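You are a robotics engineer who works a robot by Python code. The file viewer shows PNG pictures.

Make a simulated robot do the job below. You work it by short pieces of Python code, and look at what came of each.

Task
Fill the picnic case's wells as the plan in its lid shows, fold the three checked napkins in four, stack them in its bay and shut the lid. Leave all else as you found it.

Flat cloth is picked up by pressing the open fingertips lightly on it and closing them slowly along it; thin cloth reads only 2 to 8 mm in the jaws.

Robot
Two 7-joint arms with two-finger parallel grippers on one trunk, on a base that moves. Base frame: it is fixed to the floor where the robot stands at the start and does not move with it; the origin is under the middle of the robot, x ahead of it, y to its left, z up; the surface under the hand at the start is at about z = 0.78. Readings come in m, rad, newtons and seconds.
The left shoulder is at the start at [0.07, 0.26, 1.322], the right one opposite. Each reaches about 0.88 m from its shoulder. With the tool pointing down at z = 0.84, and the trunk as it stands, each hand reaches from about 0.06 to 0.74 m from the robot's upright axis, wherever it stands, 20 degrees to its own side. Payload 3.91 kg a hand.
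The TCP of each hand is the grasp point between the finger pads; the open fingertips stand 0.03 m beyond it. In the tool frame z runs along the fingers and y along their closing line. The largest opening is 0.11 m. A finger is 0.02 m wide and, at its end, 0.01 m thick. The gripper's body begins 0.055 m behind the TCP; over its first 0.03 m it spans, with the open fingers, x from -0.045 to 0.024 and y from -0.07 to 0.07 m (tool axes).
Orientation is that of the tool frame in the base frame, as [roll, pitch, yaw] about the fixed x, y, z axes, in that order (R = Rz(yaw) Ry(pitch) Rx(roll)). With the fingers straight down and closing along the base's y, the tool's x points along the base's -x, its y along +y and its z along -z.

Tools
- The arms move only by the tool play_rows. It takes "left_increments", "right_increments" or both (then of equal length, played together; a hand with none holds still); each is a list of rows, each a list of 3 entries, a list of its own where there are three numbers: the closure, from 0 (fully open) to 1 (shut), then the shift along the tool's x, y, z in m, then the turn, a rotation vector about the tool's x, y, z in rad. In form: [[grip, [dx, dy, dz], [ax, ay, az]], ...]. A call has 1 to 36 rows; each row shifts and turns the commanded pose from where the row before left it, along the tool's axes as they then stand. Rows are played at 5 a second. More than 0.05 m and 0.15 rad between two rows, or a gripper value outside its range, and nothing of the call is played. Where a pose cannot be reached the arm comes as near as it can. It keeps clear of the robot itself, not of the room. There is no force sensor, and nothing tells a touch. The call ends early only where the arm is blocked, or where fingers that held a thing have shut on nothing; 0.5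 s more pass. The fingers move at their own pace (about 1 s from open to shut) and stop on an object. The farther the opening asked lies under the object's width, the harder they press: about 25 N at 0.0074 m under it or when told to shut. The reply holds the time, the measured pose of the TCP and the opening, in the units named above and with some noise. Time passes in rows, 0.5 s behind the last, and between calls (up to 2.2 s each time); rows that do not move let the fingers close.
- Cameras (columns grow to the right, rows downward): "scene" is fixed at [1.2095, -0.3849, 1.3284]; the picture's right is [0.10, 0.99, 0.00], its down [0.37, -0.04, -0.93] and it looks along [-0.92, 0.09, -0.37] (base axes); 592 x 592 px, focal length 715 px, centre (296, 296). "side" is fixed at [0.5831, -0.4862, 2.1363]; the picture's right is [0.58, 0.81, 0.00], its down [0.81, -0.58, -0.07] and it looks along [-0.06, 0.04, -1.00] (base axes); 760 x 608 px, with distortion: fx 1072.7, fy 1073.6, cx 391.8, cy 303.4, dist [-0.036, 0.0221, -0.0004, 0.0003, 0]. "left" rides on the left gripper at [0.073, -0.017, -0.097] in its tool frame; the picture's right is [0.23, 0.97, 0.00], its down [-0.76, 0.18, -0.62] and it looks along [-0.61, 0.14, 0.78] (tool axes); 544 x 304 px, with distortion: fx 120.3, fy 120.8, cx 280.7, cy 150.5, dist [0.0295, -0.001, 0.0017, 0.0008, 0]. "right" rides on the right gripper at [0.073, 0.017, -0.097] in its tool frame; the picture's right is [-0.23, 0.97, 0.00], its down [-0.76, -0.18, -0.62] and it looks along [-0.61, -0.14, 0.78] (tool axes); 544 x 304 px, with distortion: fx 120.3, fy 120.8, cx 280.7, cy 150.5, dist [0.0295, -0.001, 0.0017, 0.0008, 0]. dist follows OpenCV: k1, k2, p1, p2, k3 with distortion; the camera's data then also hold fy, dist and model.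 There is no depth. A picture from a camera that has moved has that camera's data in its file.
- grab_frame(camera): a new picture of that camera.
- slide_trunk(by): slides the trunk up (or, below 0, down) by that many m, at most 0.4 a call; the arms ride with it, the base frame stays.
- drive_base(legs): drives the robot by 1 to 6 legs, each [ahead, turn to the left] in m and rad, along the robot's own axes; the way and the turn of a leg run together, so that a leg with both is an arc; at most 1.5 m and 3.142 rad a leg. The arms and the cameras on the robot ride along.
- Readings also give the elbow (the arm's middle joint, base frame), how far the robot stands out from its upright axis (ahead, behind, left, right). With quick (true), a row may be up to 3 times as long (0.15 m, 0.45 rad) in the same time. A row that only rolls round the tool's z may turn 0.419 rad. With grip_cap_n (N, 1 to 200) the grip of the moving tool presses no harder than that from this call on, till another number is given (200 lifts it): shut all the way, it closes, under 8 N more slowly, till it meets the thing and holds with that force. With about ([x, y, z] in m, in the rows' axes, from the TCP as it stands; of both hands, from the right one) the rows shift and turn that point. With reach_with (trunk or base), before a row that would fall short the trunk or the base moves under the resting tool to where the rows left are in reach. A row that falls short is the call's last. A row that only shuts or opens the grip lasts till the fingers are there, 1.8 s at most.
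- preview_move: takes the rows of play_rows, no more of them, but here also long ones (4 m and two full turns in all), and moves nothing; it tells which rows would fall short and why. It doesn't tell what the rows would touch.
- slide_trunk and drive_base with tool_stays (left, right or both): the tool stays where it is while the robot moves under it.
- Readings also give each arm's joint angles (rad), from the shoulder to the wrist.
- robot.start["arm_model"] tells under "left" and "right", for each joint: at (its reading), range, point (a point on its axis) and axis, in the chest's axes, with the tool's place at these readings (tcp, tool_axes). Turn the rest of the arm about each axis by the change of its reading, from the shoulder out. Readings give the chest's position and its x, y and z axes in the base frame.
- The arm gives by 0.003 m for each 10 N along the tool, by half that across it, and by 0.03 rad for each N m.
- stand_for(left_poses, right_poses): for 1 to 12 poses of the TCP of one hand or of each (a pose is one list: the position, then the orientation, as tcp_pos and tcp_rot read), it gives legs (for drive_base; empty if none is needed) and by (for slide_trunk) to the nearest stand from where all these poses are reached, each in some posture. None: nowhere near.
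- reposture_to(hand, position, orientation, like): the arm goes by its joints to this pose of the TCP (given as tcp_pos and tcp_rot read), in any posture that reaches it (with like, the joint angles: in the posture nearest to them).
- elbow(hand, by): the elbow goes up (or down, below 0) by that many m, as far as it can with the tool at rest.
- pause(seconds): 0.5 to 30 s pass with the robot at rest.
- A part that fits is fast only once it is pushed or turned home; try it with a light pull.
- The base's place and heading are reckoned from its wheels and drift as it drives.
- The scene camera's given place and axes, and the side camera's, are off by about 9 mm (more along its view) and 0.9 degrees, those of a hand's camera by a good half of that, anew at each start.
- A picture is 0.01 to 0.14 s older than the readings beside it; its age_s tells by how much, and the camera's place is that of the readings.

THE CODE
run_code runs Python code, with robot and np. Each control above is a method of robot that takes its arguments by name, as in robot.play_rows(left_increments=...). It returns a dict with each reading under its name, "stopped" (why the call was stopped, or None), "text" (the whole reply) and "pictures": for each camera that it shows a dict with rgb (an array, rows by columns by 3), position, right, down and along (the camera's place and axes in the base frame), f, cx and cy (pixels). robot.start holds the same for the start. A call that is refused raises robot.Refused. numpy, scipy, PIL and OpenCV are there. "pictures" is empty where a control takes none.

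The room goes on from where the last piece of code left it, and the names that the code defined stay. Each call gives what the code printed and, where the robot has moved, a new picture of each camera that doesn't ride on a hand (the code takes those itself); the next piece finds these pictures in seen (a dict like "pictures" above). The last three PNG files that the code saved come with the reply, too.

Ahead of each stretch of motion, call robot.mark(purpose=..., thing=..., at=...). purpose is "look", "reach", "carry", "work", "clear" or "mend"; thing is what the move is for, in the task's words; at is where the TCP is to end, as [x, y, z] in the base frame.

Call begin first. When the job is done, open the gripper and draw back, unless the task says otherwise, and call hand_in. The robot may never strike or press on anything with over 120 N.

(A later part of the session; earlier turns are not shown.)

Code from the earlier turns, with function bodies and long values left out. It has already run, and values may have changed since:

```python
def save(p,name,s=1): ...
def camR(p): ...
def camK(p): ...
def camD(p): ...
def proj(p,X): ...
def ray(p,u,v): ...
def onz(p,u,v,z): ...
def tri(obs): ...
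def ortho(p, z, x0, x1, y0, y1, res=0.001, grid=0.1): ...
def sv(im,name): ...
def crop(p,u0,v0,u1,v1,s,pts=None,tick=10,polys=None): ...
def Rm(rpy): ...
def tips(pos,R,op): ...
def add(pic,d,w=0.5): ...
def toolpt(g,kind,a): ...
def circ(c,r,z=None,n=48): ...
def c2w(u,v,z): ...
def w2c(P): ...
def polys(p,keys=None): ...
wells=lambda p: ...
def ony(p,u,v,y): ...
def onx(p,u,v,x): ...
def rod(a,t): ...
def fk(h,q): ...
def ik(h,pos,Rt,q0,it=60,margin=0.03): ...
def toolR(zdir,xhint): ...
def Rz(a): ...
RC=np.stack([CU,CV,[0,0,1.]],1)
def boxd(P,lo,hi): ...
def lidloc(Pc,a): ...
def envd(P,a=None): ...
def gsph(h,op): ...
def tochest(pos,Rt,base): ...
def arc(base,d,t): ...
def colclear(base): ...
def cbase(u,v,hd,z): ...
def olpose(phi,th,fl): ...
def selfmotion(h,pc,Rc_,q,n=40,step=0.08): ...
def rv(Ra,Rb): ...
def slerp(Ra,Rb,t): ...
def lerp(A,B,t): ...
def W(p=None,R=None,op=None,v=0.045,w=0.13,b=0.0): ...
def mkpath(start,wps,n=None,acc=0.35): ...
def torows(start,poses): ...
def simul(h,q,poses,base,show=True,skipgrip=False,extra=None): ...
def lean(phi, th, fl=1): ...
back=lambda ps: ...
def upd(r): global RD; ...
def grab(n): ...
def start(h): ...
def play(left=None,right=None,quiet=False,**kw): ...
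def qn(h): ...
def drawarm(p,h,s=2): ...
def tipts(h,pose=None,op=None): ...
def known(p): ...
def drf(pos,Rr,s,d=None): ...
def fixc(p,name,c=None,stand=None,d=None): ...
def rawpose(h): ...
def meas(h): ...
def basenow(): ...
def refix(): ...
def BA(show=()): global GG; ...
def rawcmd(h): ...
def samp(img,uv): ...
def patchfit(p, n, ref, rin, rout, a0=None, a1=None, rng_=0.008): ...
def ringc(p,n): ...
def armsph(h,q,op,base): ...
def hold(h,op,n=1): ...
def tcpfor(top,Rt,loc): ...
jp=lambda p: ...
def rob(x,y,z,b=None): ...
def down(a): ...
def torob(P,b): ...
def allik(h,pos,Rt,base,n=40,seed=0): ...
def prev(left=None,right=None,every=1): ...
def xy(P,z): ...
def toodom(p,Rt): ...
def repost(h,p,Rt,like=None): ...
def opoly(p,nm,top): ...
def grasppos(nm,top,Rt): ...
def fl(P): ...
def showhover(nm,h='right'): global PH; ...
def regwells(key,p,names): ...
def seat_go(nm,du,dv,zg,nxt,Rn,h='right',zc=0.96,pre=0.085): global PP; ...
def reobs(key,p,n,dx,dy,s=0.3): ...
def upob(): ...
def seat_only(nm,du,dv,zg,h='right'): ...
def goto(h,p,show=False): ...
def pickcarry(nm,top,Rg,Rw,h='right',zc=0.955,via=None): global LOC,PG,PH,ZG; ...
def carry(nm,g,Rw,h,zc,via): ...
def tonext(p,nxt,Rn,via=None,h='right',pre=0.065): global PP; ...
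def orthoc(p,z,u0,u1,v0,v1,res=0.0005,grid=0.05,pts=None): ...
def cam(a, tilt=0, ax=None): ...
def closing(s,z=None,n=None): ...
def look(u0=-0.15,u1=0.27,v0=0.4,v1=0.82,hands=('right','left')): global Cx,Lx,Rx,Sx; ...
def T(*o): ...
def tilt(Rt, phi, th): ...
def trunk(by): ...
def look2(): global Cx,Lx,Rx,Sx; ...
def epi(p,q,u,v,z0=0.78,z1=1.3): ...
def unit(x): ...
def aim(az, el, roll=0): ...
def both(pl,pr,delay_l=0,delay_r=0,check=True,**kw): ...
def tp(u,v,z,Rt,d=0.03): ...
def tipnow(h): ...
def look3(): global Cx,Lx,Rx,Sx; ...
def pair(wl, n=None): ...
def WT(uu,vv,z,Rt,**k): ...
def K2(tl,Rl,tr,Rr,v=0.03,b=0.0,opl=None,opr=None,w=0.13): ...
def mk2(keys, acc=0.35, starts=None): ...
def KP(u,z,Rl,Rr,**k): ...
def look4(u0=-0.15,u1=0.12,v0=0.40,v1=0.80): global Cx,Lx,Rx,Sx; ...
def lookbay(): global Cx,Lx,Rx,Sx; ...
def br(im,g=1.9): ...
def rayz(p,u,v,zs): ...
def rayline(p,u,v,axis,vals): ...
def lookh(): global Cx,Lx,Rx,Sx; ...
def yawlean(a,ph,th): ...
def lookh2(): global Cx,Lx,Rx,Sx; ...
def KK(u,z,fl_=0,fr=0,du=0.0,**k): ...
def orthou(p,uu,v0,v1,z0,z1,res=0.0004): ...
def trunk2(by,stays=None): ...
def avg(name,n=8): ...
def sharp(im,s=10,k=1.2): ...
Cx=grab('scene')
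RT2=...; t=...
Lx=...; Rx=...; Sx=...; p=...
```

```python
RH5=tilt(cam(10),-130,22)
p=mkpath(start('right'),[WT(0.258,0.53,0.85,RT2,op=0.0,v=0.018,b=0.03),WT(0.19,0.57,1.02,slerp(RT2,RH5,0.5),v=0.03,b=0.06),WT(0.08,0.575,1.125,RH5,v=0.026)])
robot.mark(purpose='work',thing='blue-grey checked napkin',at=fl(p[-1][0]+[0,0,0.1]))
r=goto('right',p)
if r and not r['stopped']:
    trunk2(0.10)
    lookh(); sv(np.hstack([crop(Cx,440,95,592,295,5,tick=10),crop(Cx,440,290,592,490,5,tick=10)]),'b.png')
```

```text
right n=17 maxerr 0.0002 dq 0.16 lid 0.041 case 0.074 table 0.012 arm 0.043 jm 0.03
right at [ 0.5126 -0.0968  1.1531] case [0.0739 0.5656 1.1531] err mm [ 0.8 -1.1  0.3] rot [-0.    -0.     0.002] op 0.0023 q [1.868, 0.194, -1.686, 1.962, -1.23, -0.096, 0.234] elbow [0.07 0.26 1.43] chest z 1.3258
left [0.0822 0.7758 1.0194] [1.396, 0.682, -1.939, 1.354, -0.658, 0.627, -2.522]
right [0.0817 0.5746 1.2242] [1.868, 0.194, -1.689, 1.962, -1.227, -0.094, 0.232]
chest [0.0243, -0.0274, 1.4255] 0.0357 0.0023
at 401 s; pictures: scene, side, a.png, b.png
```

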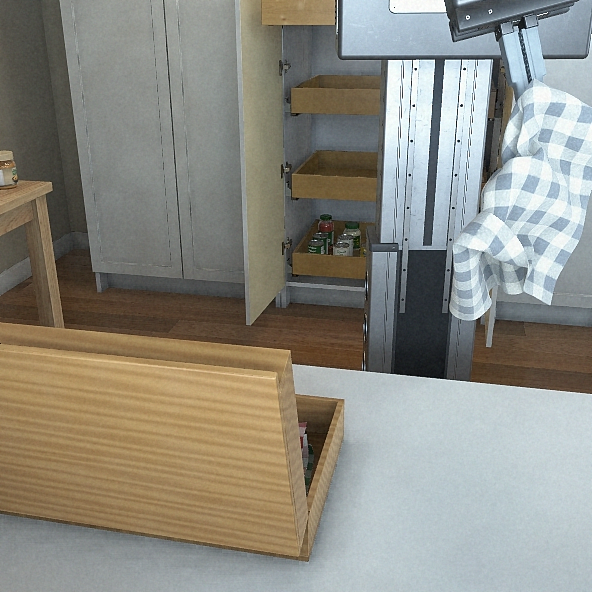

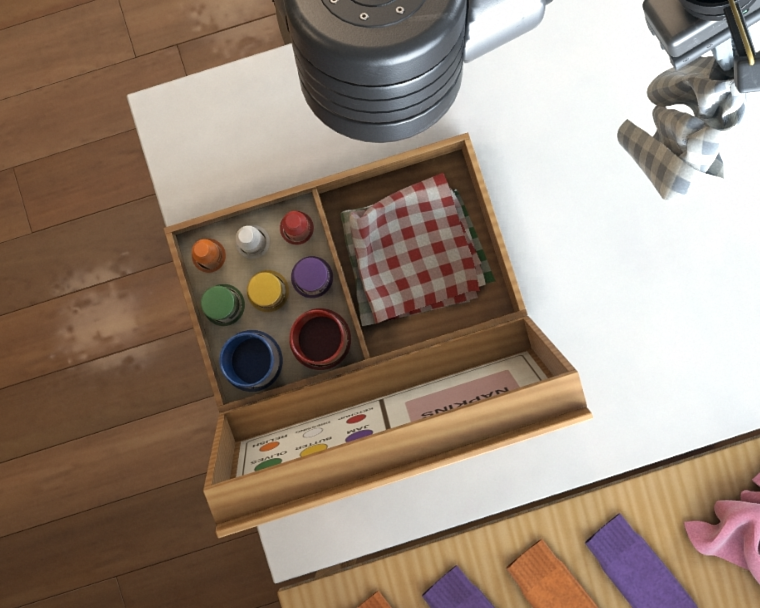

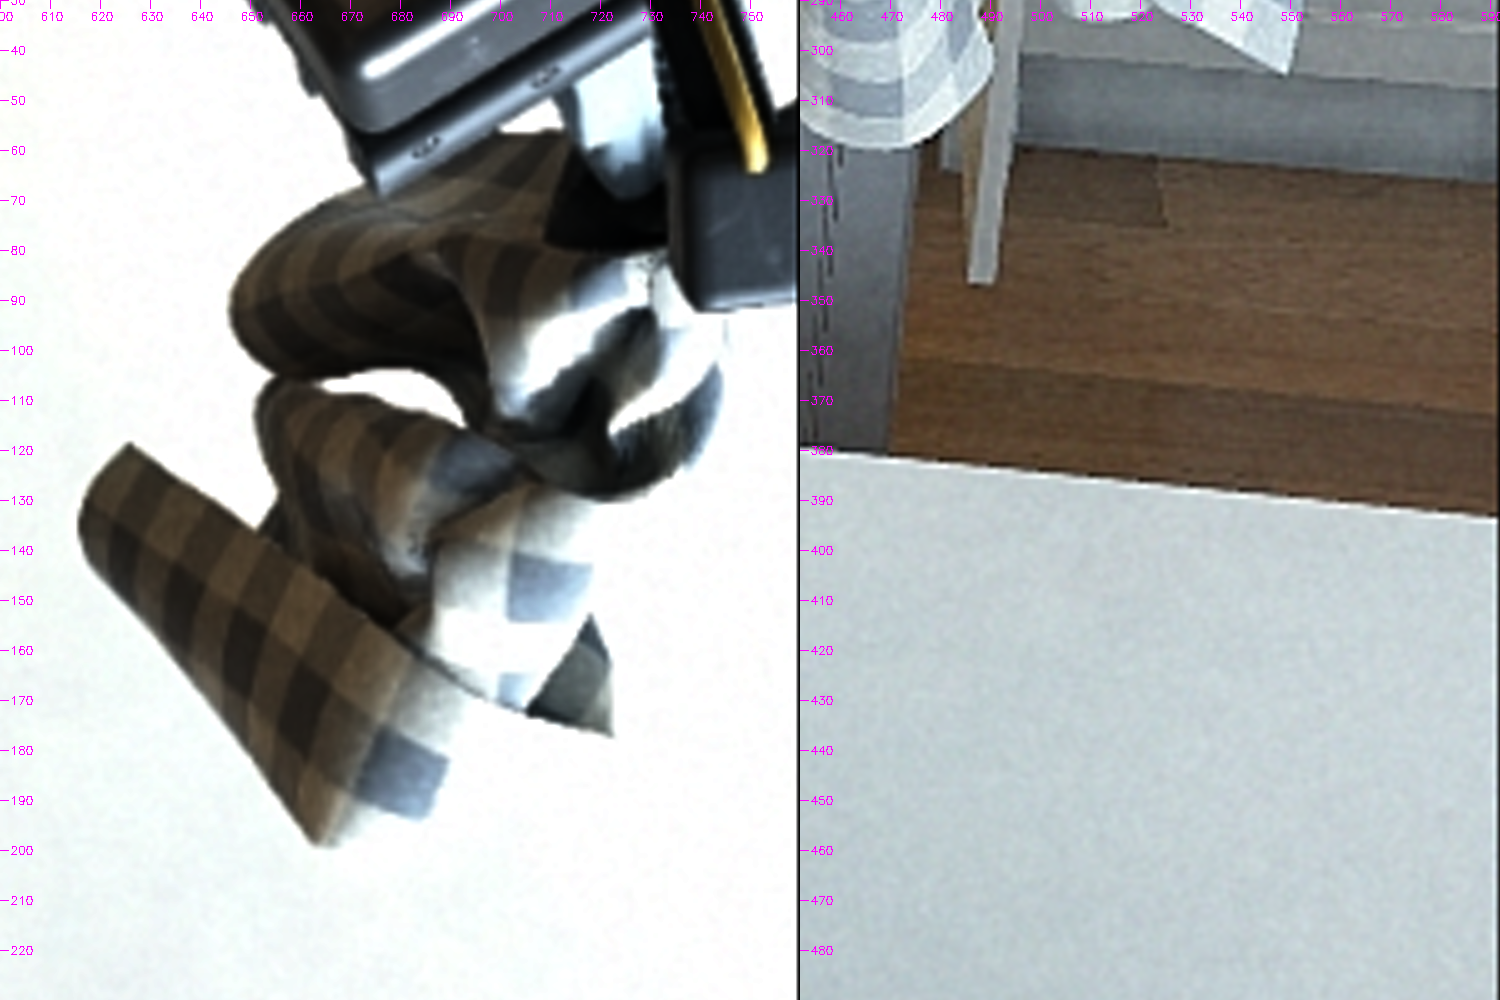

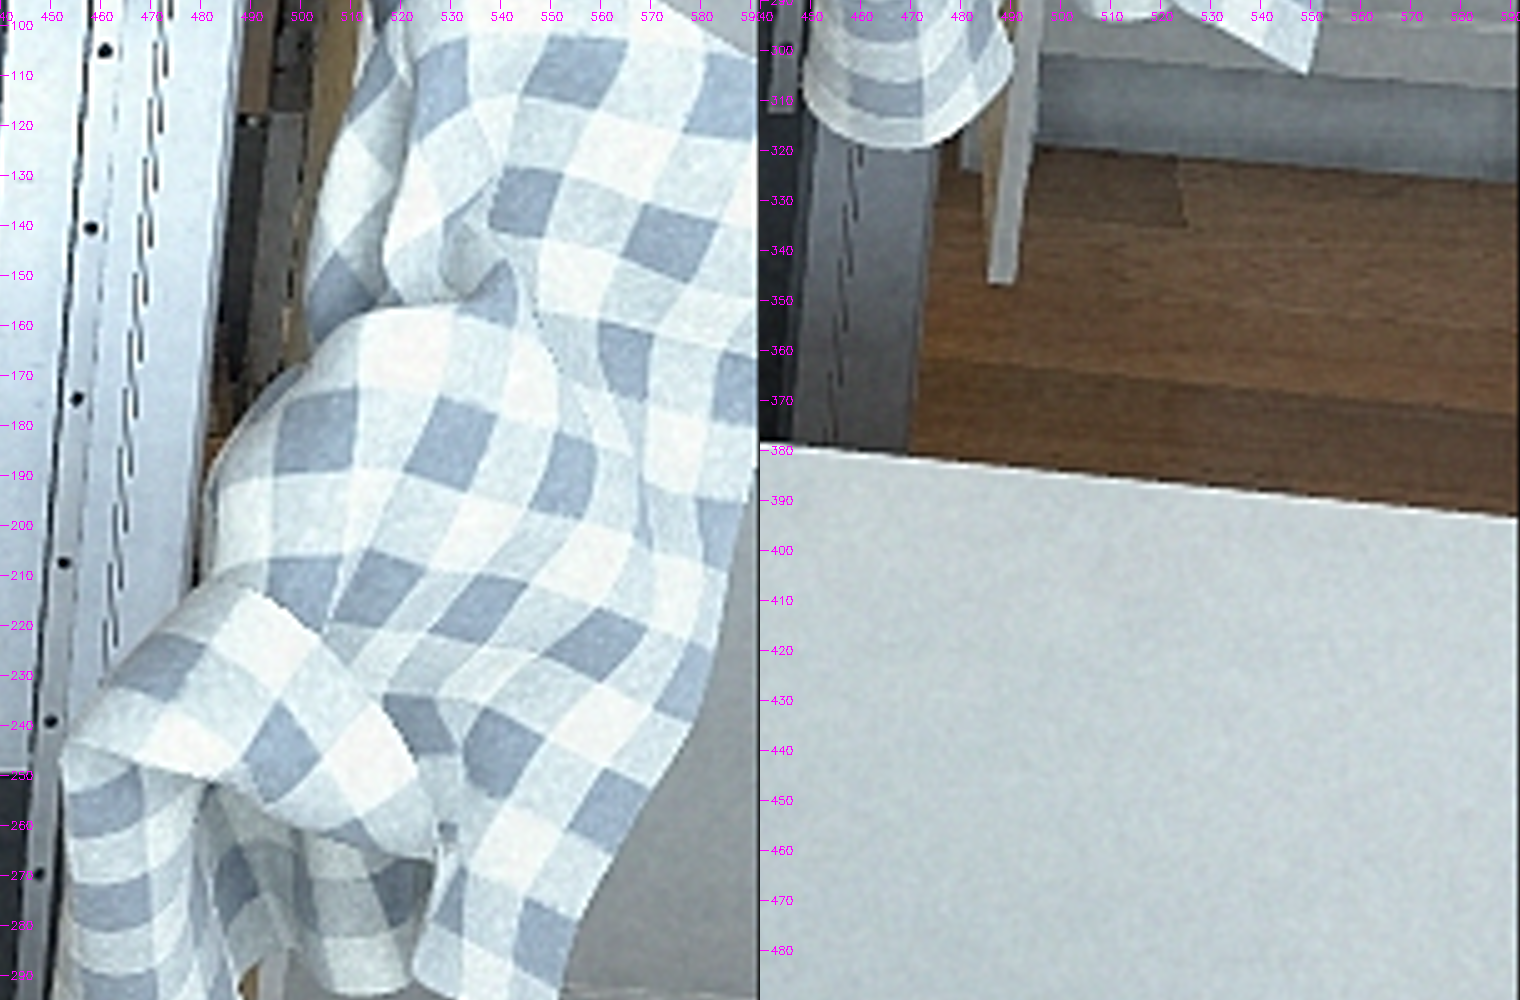

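```python
Sx=grab('side'); Cx=grab('scene'); Lx=grab('left'); Rx=grab('right')
im=crop(Cx,432,60,592,330,4.5,tick=10); im=np.clip(255*(im/255.)**2.2,0,255).astype(np.uint8)
sv(im,'a.png'); sv(crop(Sx,600,30,760,210,6.5,tick=10),'b.png')
sv(np.vstack([crop(Rx,170,0,400,170,4,tick=20),crop(Lx,170,0,400,120,4,tick=20)]),'c.png')
```

```text
at 402 s; pictures: a.png, b.png, c.png
```

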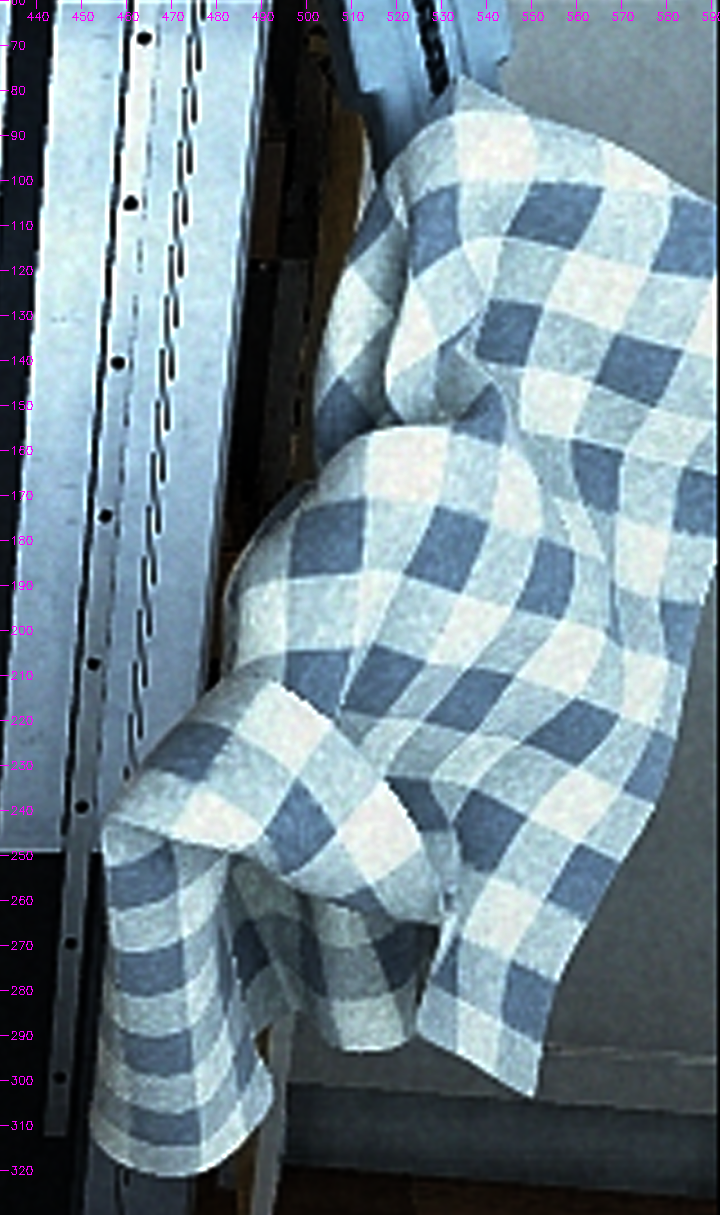

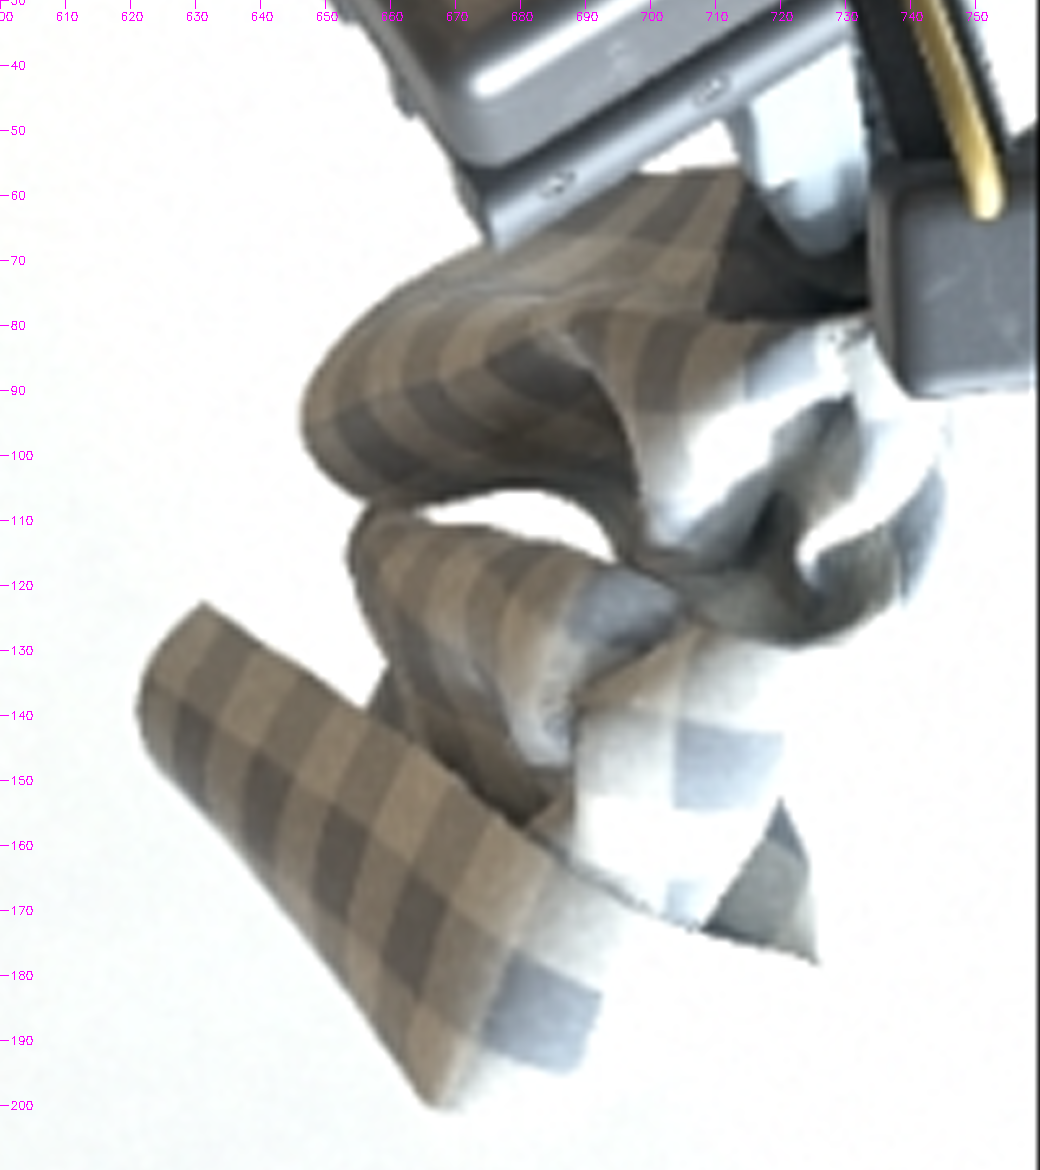

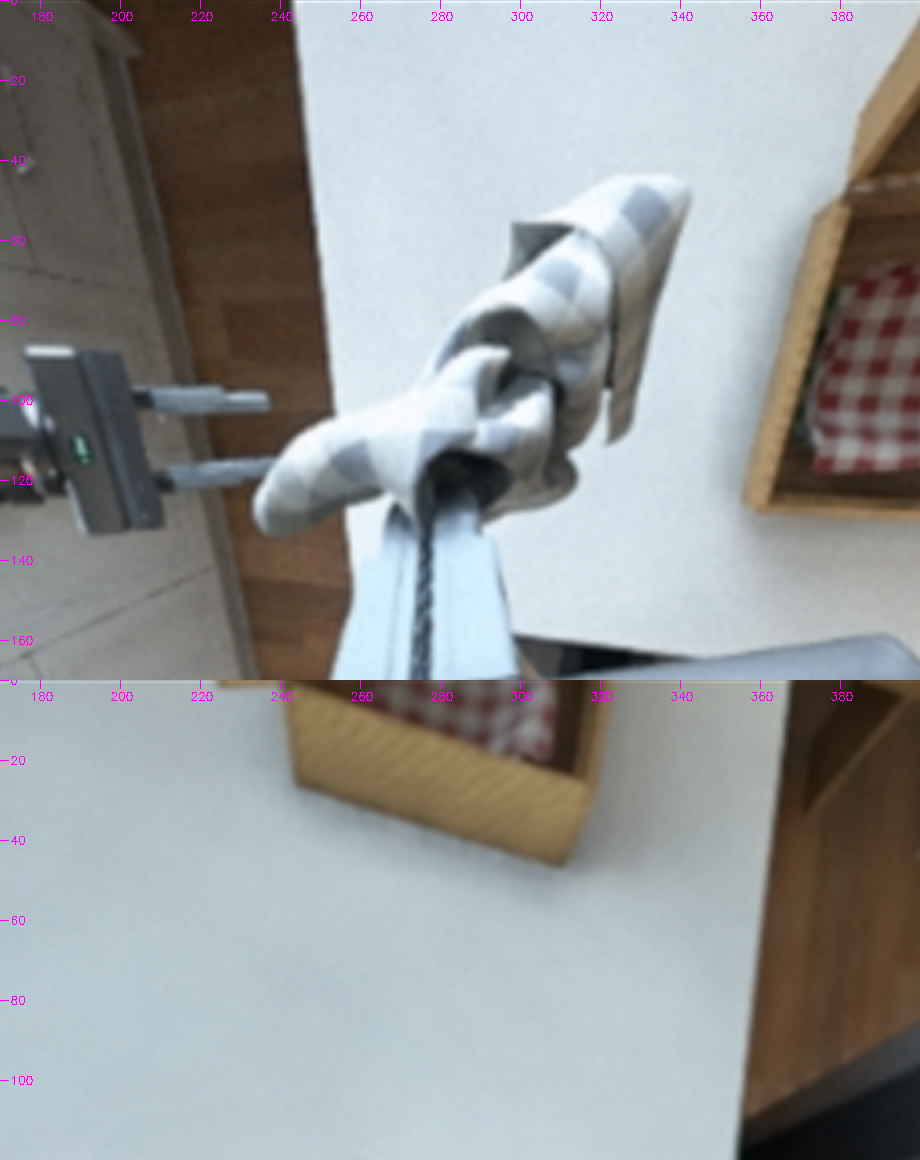

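```python
Sx=grab('side'); Cx=grab('scene'); Rx=grab('right')
im=crop(Cx,505,235,585,315,9,tick=5); im=np.clip(255*(im/255.)**2.2,0,255).astype(np.uint8)
sv(np.hstack([im,crop(Sx,685,135,745,195,12,tick=5)]),'a.png')
C0=T((Cx,550,304),(Sx,726,178)); print(np.round(proj(Rx,C0),1)); T((Cx,550,304),(Rx,298,56))
```

```text
[0.1673 0.5969 1.0631] [[-5.0, 1.1], [4.4, -1.5]]
[291.4  68.5]
[0.1857 0.5907 1.0707] [[-9.3, 0.7], [-4.1, -0.1]]
at 402 s; pictures: a.png
```

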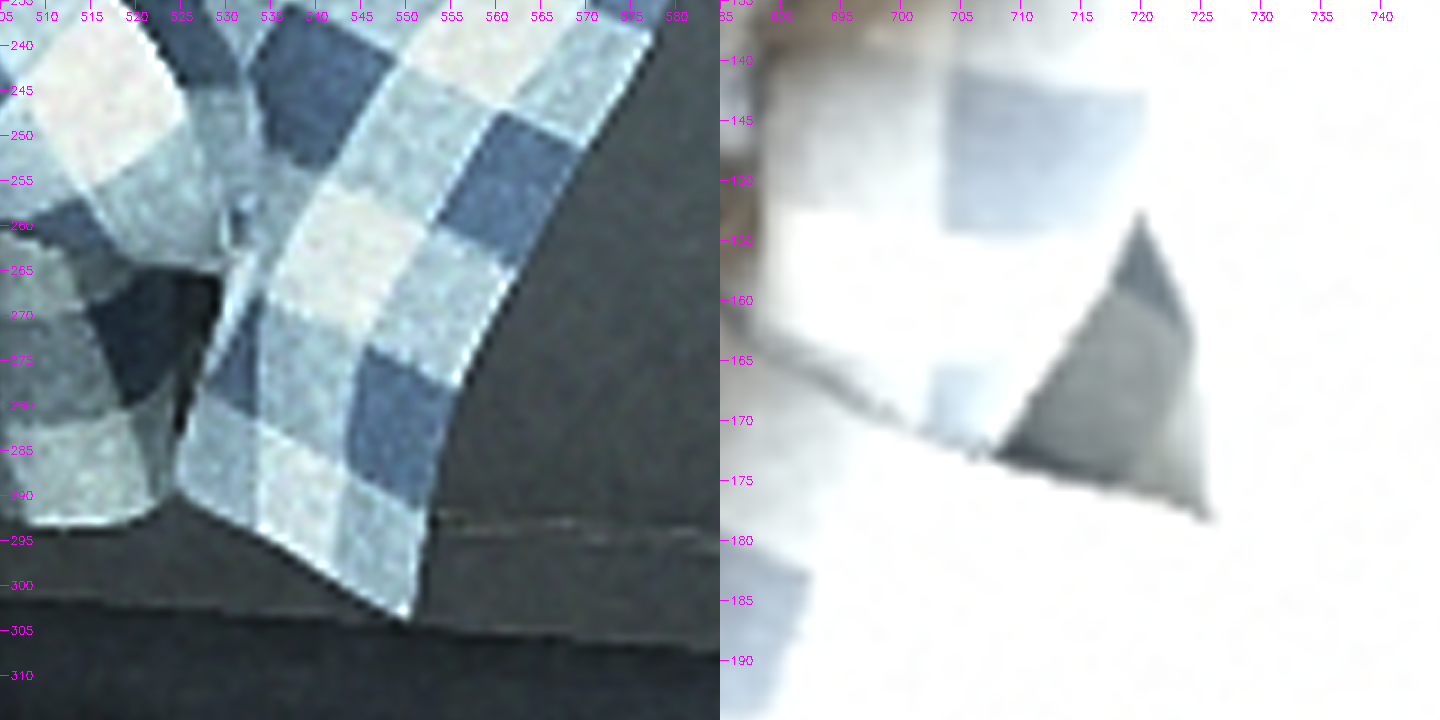

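```python
T((Cx,531,264),(Sx,726,178)); T((Rx,298,56),(Sx,726,178)); T((Cx,492,300),(Sx,631,122)); T((Cx,455,243),(Sx,667,200))
L=rayline(Cx,550.5,304,0,np.arange(0.04,0.181,0.02))
print(np.round([w2c(x) for x in L],3))
sv(np.hstack([crop(Sx,640,60,760,200,6,tick=10,pts=proj(Sx,L)),crop(Rx,225,30,345,170,6,tick=10,pts=proj(Rx,L))]),'a.png')
for az,el,rl in [(-90,0,0),(-75,5,0),(-60,10,0),(-90,10,180),(-70,10,180)]:
    R_=aim(az,el,rl); pl=mkpath(start('left'),[WT(0.09,0.70,1.035,R_,op=0.034,v=0.02),WT(0.11,0.60,1.04,R_,v=0.02)])
    print(az,el,rl,len(pl),np.round(simul('left',qn('left'),pl,basenow(),show=False),2),prev(left=pl,every=2)[:150])
```

```text
[0.1708 0.579  1.103 ] [[-0.9, 0.2], [0.8, -0.3]]
[0.1727 0.5726 1.1209] [[0.4, 0.3], [0.8, 0.1]]
[0.0764 0.5435 1.0232] [[-12.2, 2.4], [11.6, -4.9]]
[0.1754 0.5116 1.12  ] [[-0.1, 0.0], [0.1, -0.0]]
[[0.04  0.621 1.013]
 [0.06  0.618 1.021]
 [0.08  0.615 1.029]
 [0.1   0.612 1.037]
 [0.12  0.609 1.045]
 [0.14  0.606 1.054]
 [0.16  0.603 1.062]
 [0.18  0.6   1.07 ]]
left n=14 maxerr 0.0001 dq 0.11 lid 0.262 case 0.286 table 0.206 arm 0.194 jm 0.46
-90 0 0 14 [ 0.95  0.38 -1.54  0.94 -0.33  1.15 -2.47] every row is in reach
left n=15 maxerr 0.0001 dq 0.09 lid 0.267 case 0.281 table 0.196 arm 0.172 jm 0.48
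-75 5 0 15 [ 0.76  0.48 -1.39  1.18 -0.08  0.88 -2.36] every row is in reach
left n=16 maxerr 0.0001 dq 0.11 lid 0.272 case 0.276 table 0.184 arm 0.150 jm 0.49
-60 10 0 16 [ 0.59  0.5  -1.33  1.32  0.2   0.67 -2.34] every row is in reach
left n=32 maxerr 0.2528 dq 1.48 lid 0.294 case 0.301 table 0.168 arm 0.131 jm 0.03
-90 10 180 32 [ 0.72  0.05 -1.2   0.44  1.44  1.98 -2.97] left hand would fall short: row 5, 6, 7, 8, 9, 10, 11, 12, 13, 14, 15, 16 (row 5: joint 3, 7 at its end (1 is at the shoulder); short by 0.003 m and 0
left n=31 maxerr 0.3015 dq 0.57 lid 0.235 case 0.308 table 0.136 arm 0.147 jm 0.03
-70 10 180 31 [ 0.98  0.05 -2.54  0.06  1.44  0.63 -2.97] left hand would fall short: row 5, 6, 7, 8, 9, 10, 11, 12, 13, 14, 15, 16 (row 5: joint 3, 7 at its end (1 is at the shoulder); short by 0.004 m and 0
at 402 s; pictures: scene, side, a.png
```

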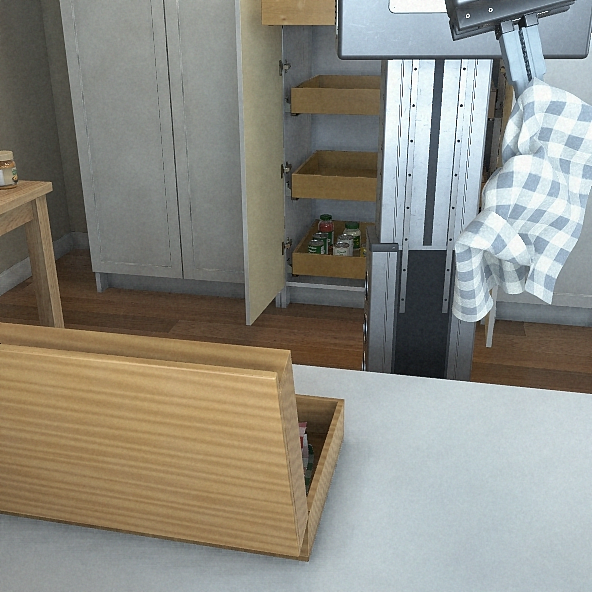

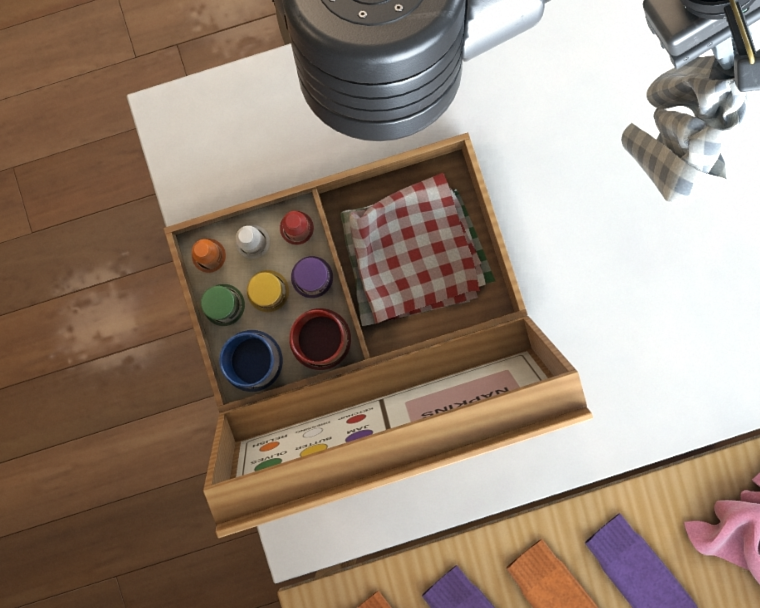

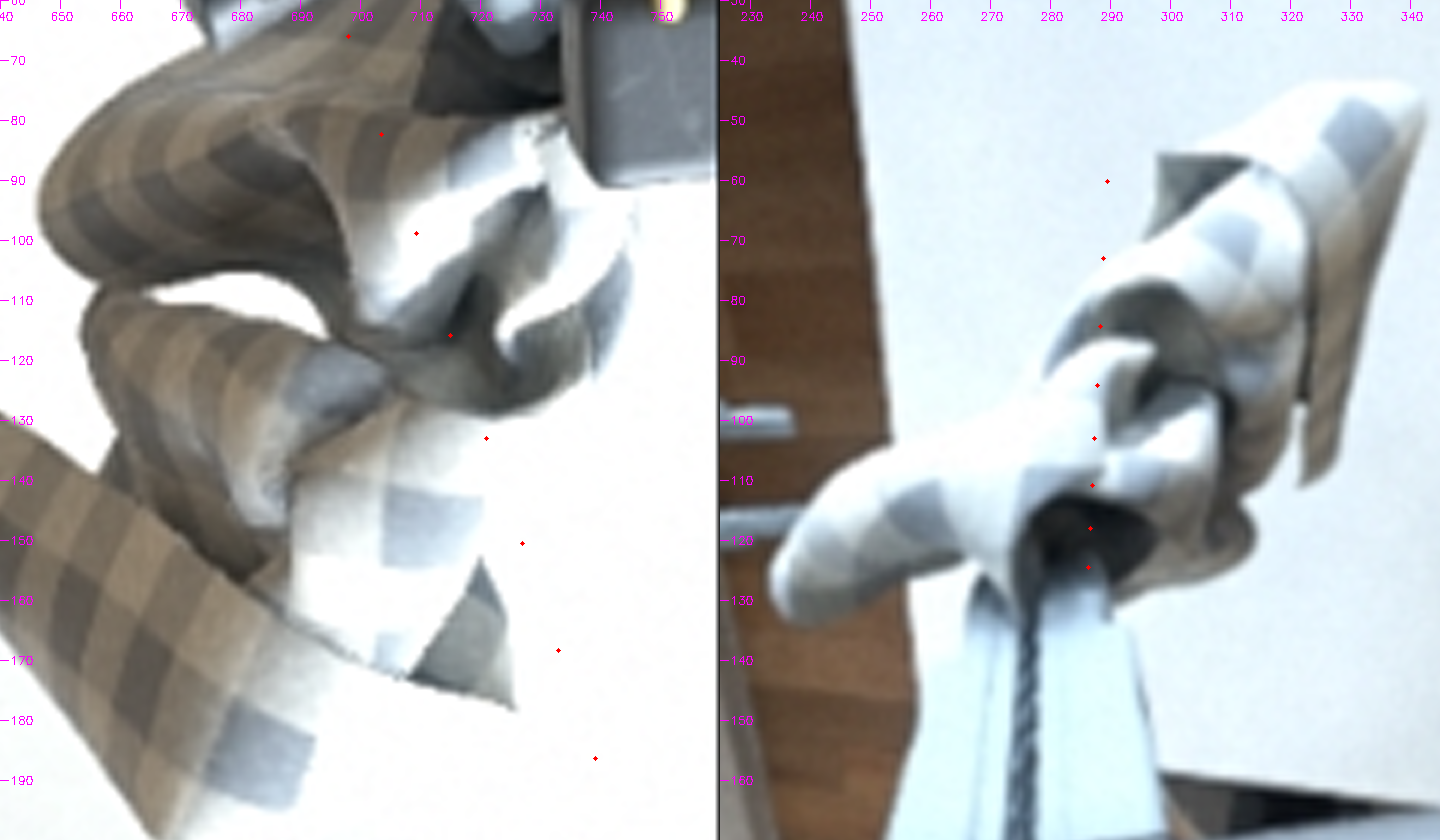

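```python
RL5=aim(-85,4,0)
pl=mkpath(start('left'),[WT(0.088,0.685,1.045,RL5,op=0.036,v=0.025)])
robot.mark(purpose='reach',thing='blue-grey checked napkin',at=fl(tp(0.095,0.60,1.045,RL5)))
goto('left',pl)
Sx=grab('side'); Cx=grab('scene'); Lx=grab('left'); Rx=grab('right')
L=rayline(Cx,550.5,304,0,np.arange(0.04,0.141,0.02))
sv(crop(Lx,205,0,365,150,7,tick=10,pts=proj(Lx,L)),'a.png')
im=crop(Cx,432,150,592,340,5,tick=10); im=np.clip(255*(im/255.)**2.2,0,255).astype(np.uint8); sv(im,'b.png')
```

```text
left n=9 maxerr 0.0000 dq 0.09 lid 0.346 case 0.354 table 0.207 arm 0.190 jm 0.48
left at [0.5692 0.0415 1.0442] case [0.0847 0.7147 1.0442] err mm [-0.7  0.1  1.3] rot [ 0.008 -0.007 -0.002] op 0.0357 q [0.874, 0.571, -1.478, 1.049, -0.236, 1.201, -2.423] elbow [-0.17  0.97  1.21] chest z 1.4255
at 405 s; pictures: scene, side, a.png, b.png
```

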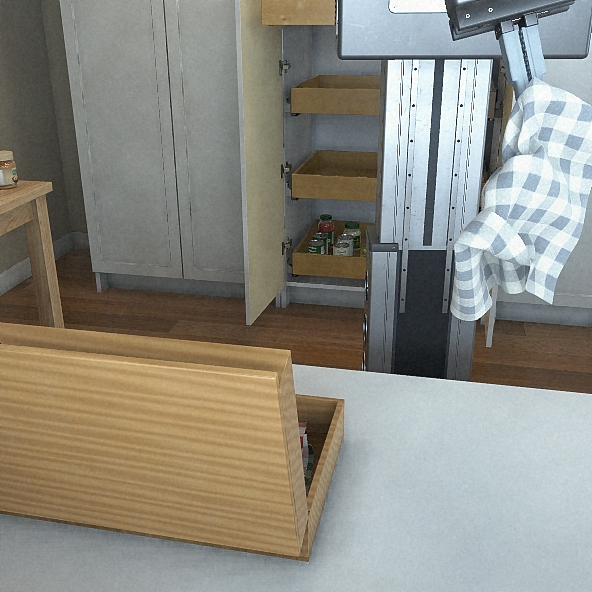

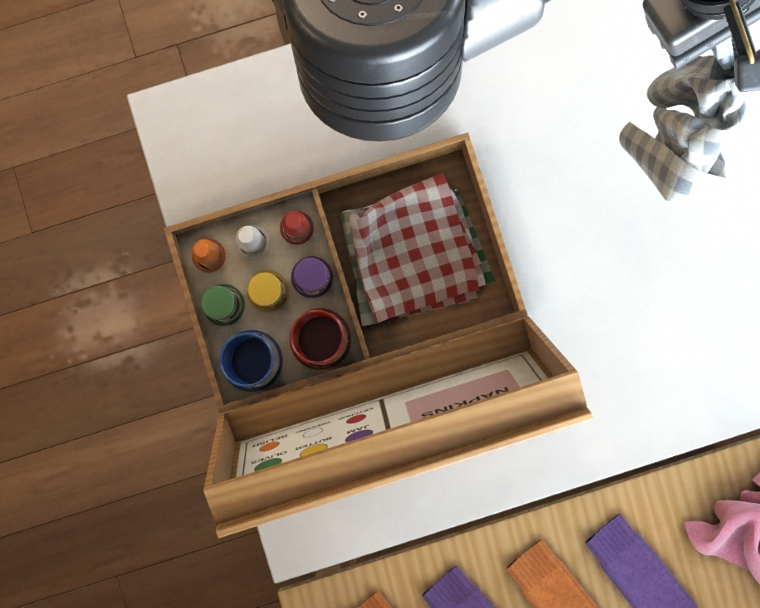

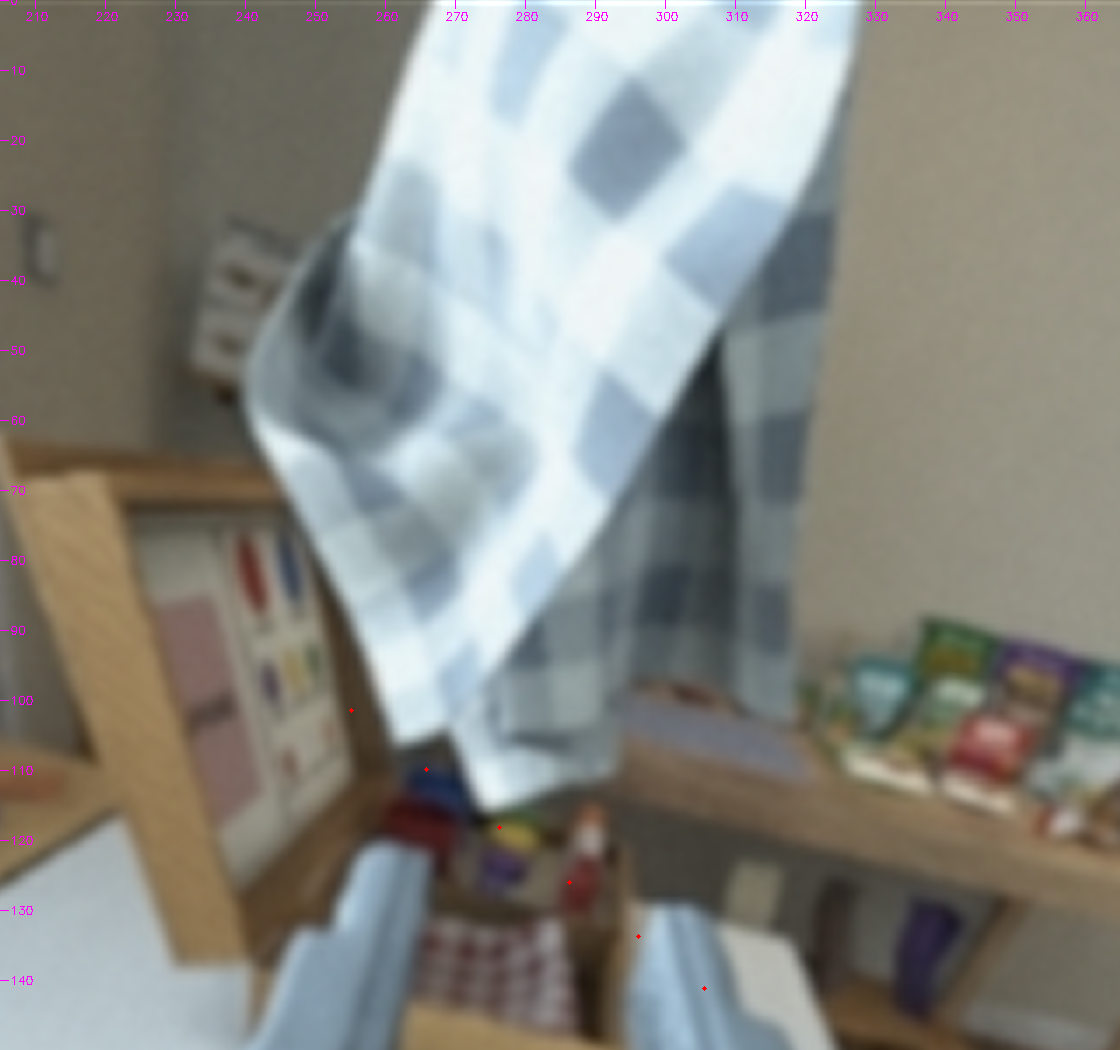

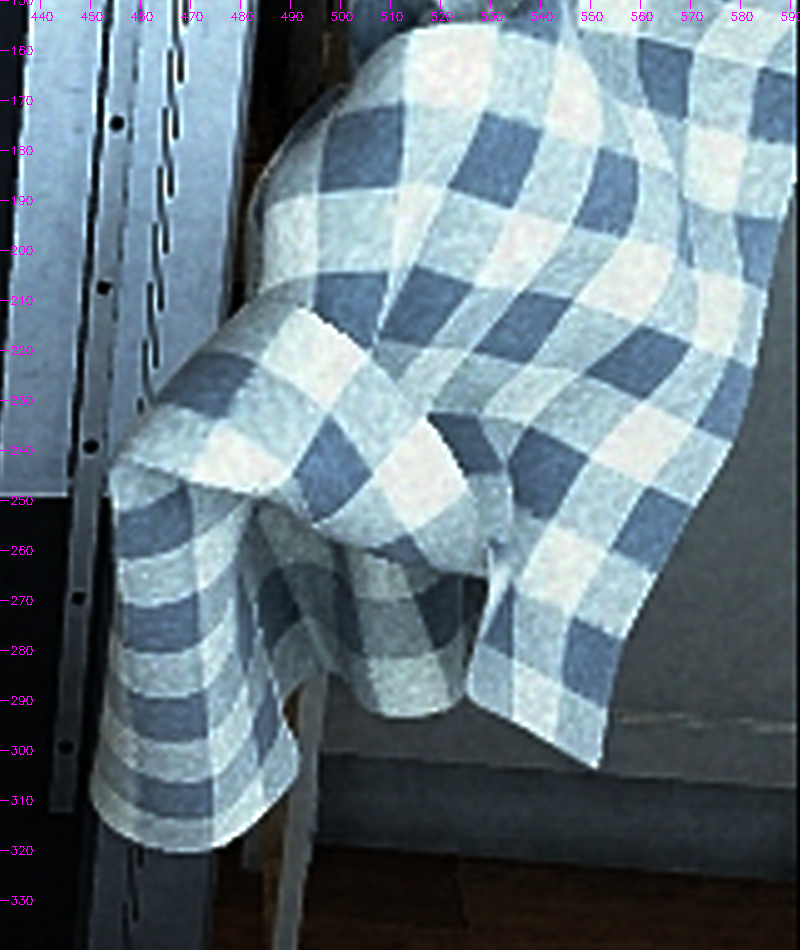

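```python
Cx=grab('scene'); Lx=grab('left'); Sx=grab('side')
im=crop(Cx,505,225,585,315,9,tick=5); im=np.clip(255*(im/255.)**2.2,0,255).astype(np.uint8)
im2=crop(Lx,240,55,305,122.5,12,tick=5) if False else crop(Lx,240,55,305,123,12,tick=5); im2=np.clip(255*(im2/255.)**2.5,0,255).astype(np.uint8)
sv(np.hstack([im,im2[:810]]),'a.png')
im=crop(Sx,690,110,750,190,10,tick=5); sv(np.clip(255*(im/255.)**8,0,255).astype(np.uint8),'b.png')
```

```text
at 405 s; pictures: a.png, b.png
```

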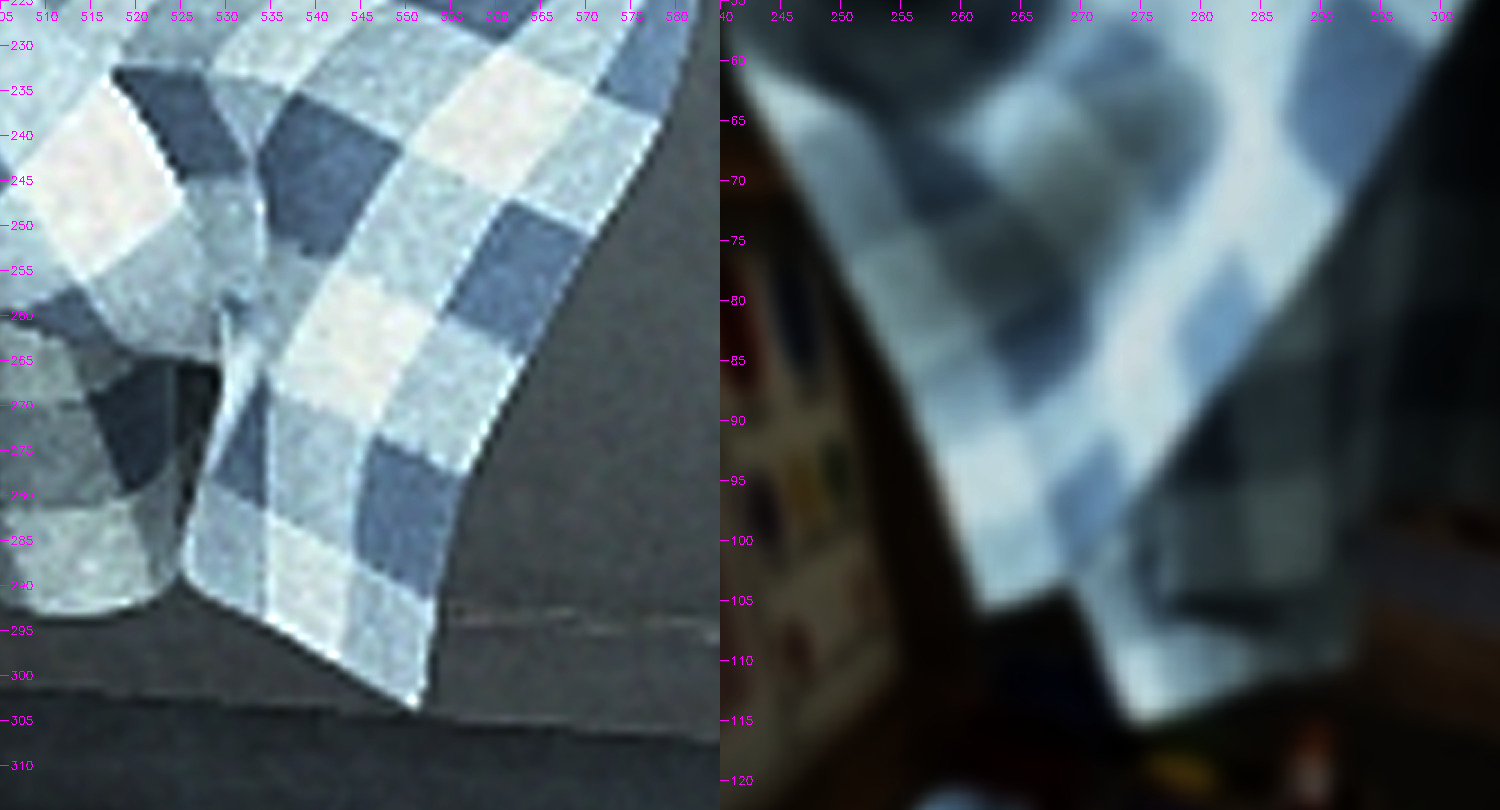

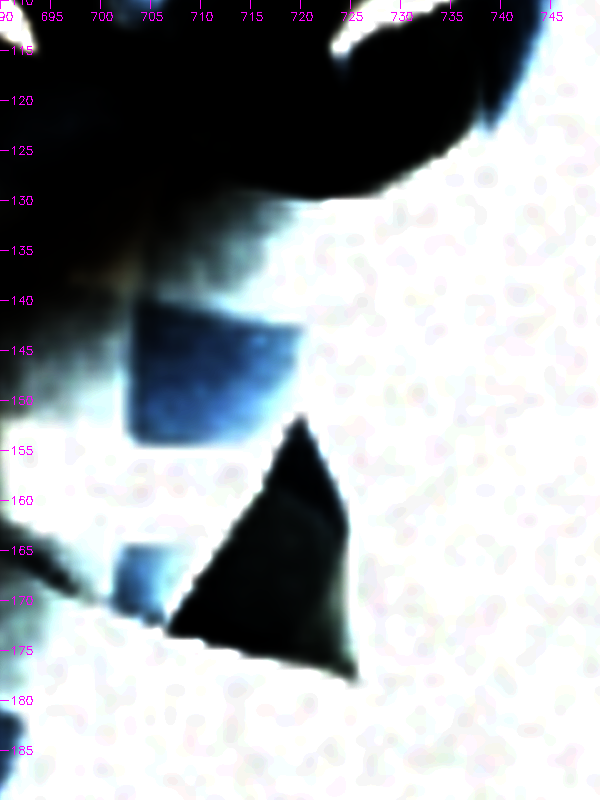

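```python
M={'00':((551.7,304),(261.5,106.3)),'10':((553.7,291.3),(268.7,103)),'20':((556.7,278),(274,96.5)),'11':((544.3,286.5),(267,97)),'21':((546.3,273.3),(272.5,91)),'30':((563,265),(279,88.5)),'40':((570,251.5),(286.5,81)),'31':((553.5,259.5),(277.5,84)),'41':((561.5,247.3),(282.5,75.5)),'01':((542.7,299),(260,98.5)),'02':((534.5,294.5),(257.5,90)),'12':((534.7,282),(265,88.5)),'22':((535,268),(271,83))}
Q={}
for k,(a,b) in M.items():
    print(k,end=' '); Q[k]=w2c(T((Cx,*a),(Lx,*b)))
d1=unit(Q['20']-Q['00']); d2=unit(Q['02']-Q['00']); print(np.round(d1,2),np.round(d2,2),np.round(unit(np.cross(d1,d2)),2))
```

```text
00 [0.1282 0.6084 1.049 ] [[-0.1, -0.2], [-0.1, 0.1]]
10 [0.117  0.6104 1.0578] [[0.0, 0.0], [0.0, -0.0]]
20 [0.1103 0.6123 1.0695] [[-0.0, -0.1], [-0.0, 0.0]]
11 [0.1225 0.6003 1.064 ] [[0.0, 0.2], [0.1, -0.1]]
21 [0.1151 0.6015 1.0751] [[0.0, 0.2], [0.1, -0.1]]
30 [0.1049 0.6172 1.0821] [[-0.0, -0.6], [-0.2, 0.4]]
40 [0.0965 0.6232 1.0938] [[0.0, -0.8], [-0.3, 0.6]]
31 [0.1087 0.6073 1.0872] [[0.0, 0.6], [0.2, -0.4]]
41 [0.1036 0.6137 1.0991] [[-0.0, 0.0], [0.0, -0.0]]
01 [0.1346 0.5983 1.0571] [[-0.3, -1.2], [-0.4, 0.6]]
02 [0.143  0.5889 1.0659] [[-0.5, -2.7], [-0.8, 1.4]]
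12 [0.1301 0.5896 1.0724] [[-0.2, -1.4], [-0.4, 0.7]]
22 [0.1215 0.5894 1.0831] [[-0.1, -0.8], [-0.3, 0.5]]
[-0.65  0.14  0.75] [ 0.5  -0.66  0.57] [0.57 0.74 0.36]
at 405 s; pictures: none, as the robot has not moved
```

```python
nrm=unit(np.cross(d1,d2)); f_=unit(np.array([0.60,-0.67,0.43])); f_=unit(f_-nrm*(f_@nrm))
x_=unit(np.cross(nrm,f_)); x_=x_ if x_[2]>0 else -x_
RL6=RC@np.column_stack([x_,np.cross(f_,x_),f_]); print(np.round(RC.T@RL6,2))
TL=Q['00']+0.016*d2+0.008*d1; print(TL)
pl=mkpath(start('left'),[WT(*(TL-0.075*f_),RL6,op=0.034,v=0.02,b=0.015),WT(*(TL-0.042*f_),RL6,v=0.015)]); pf=mkpath(pl[-1],[WT(*TL,RL6,v=0.012)])
simul('left',qn('left'),pl+pf,basenow(),show=True); t=prev(left=pl+pf); print(t)
if 'every' in t:
    robot.mark(purpose='reach',thing='blue-grey checked napkin',at=fl(pf[-1][0]))
    play(left=pl); Cx=grab('scene'); Lx=grab('left')
    im=crop(Cx,492,225,592,335,8,tick=10); im=np.clip(255*(im/255.)**2.2,0,255).astype(np.uint8)
    im2=crop(Lx,230,40,330,150,8,tick=10,pts=[proj(Lx,c2w(*Q['00']))]); im2=np.clip(255*(im2/255.)**1.8,0,255).astype(np.uint8)
    sv(np.hstack([im,im2]),'a.png')
```

```text
[[-0.56 -0.57  0.6 ]
 [ 0.03 -0.74 -0.67]
 [ 0.83 -0.36  0.43]]
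[0.13094862 0.59906211 1.06405893]
0 [0.085 0.713 1.042] [ 0.85  0.57 -1.45  1.05 -0.21  1.19 -2.44] [0.    0.025 0.345 0.351 0.205 0.186 0.564]
3 [0.078 0.697 1.033] [ 0.63  0.59 -1.26  1.2  -0.01  0.99 -2.55] [0.    0.084 0.339 0.329 0.185 0.151 0.451]
6 [0.071 0.678 1.023] [ 0.41  0.49 -1.12  1.23  0.25  0.92 -2.72] [0.    0.086 0.326 0.307 0.151 0.112 0.281]
9 [0.081 0.655 1.028] [ 0.36  0.39 -1.07  1.2   0.35  0.9  -2.81] [0.    0.024 0.3   0.283 0.144 0.102 0.193]
12 [0.1   0.633 1.042] [ 0.4   0.35 -1.08  1.2   0.34  0.85 -2.82] [0.    0.018 0.275 0.27  0.158 0.116 0.184]
14 [0.113 0.619 1.051] [ 0.43  0.33 -1.09  1.19  0.33  0.82 -2.82] [0.    0.014 0.259 0.263 0.166 0.125 0.179]
left n=15 maxerr 0.0002 dq 0.09 lid 0.259 case 0.263 table 0.138 arm 0.097 jm 0.18
every row is in reach
left at [ 0.5513 -0.0237  1.0338] case [0.088  0.6471 1.0338] err mm [ 0.3 -0.4  0.8] rot [ 0.    -0.005 -0.004] op 0.0357 q [0.379, 0.384, -1.091, 1.206, 0.37, 0.869, -2.794] elbow [-0.27  0.89  1.1 ] chest z 1.4255
at 407 s; pictures: scene, side, a.png
```

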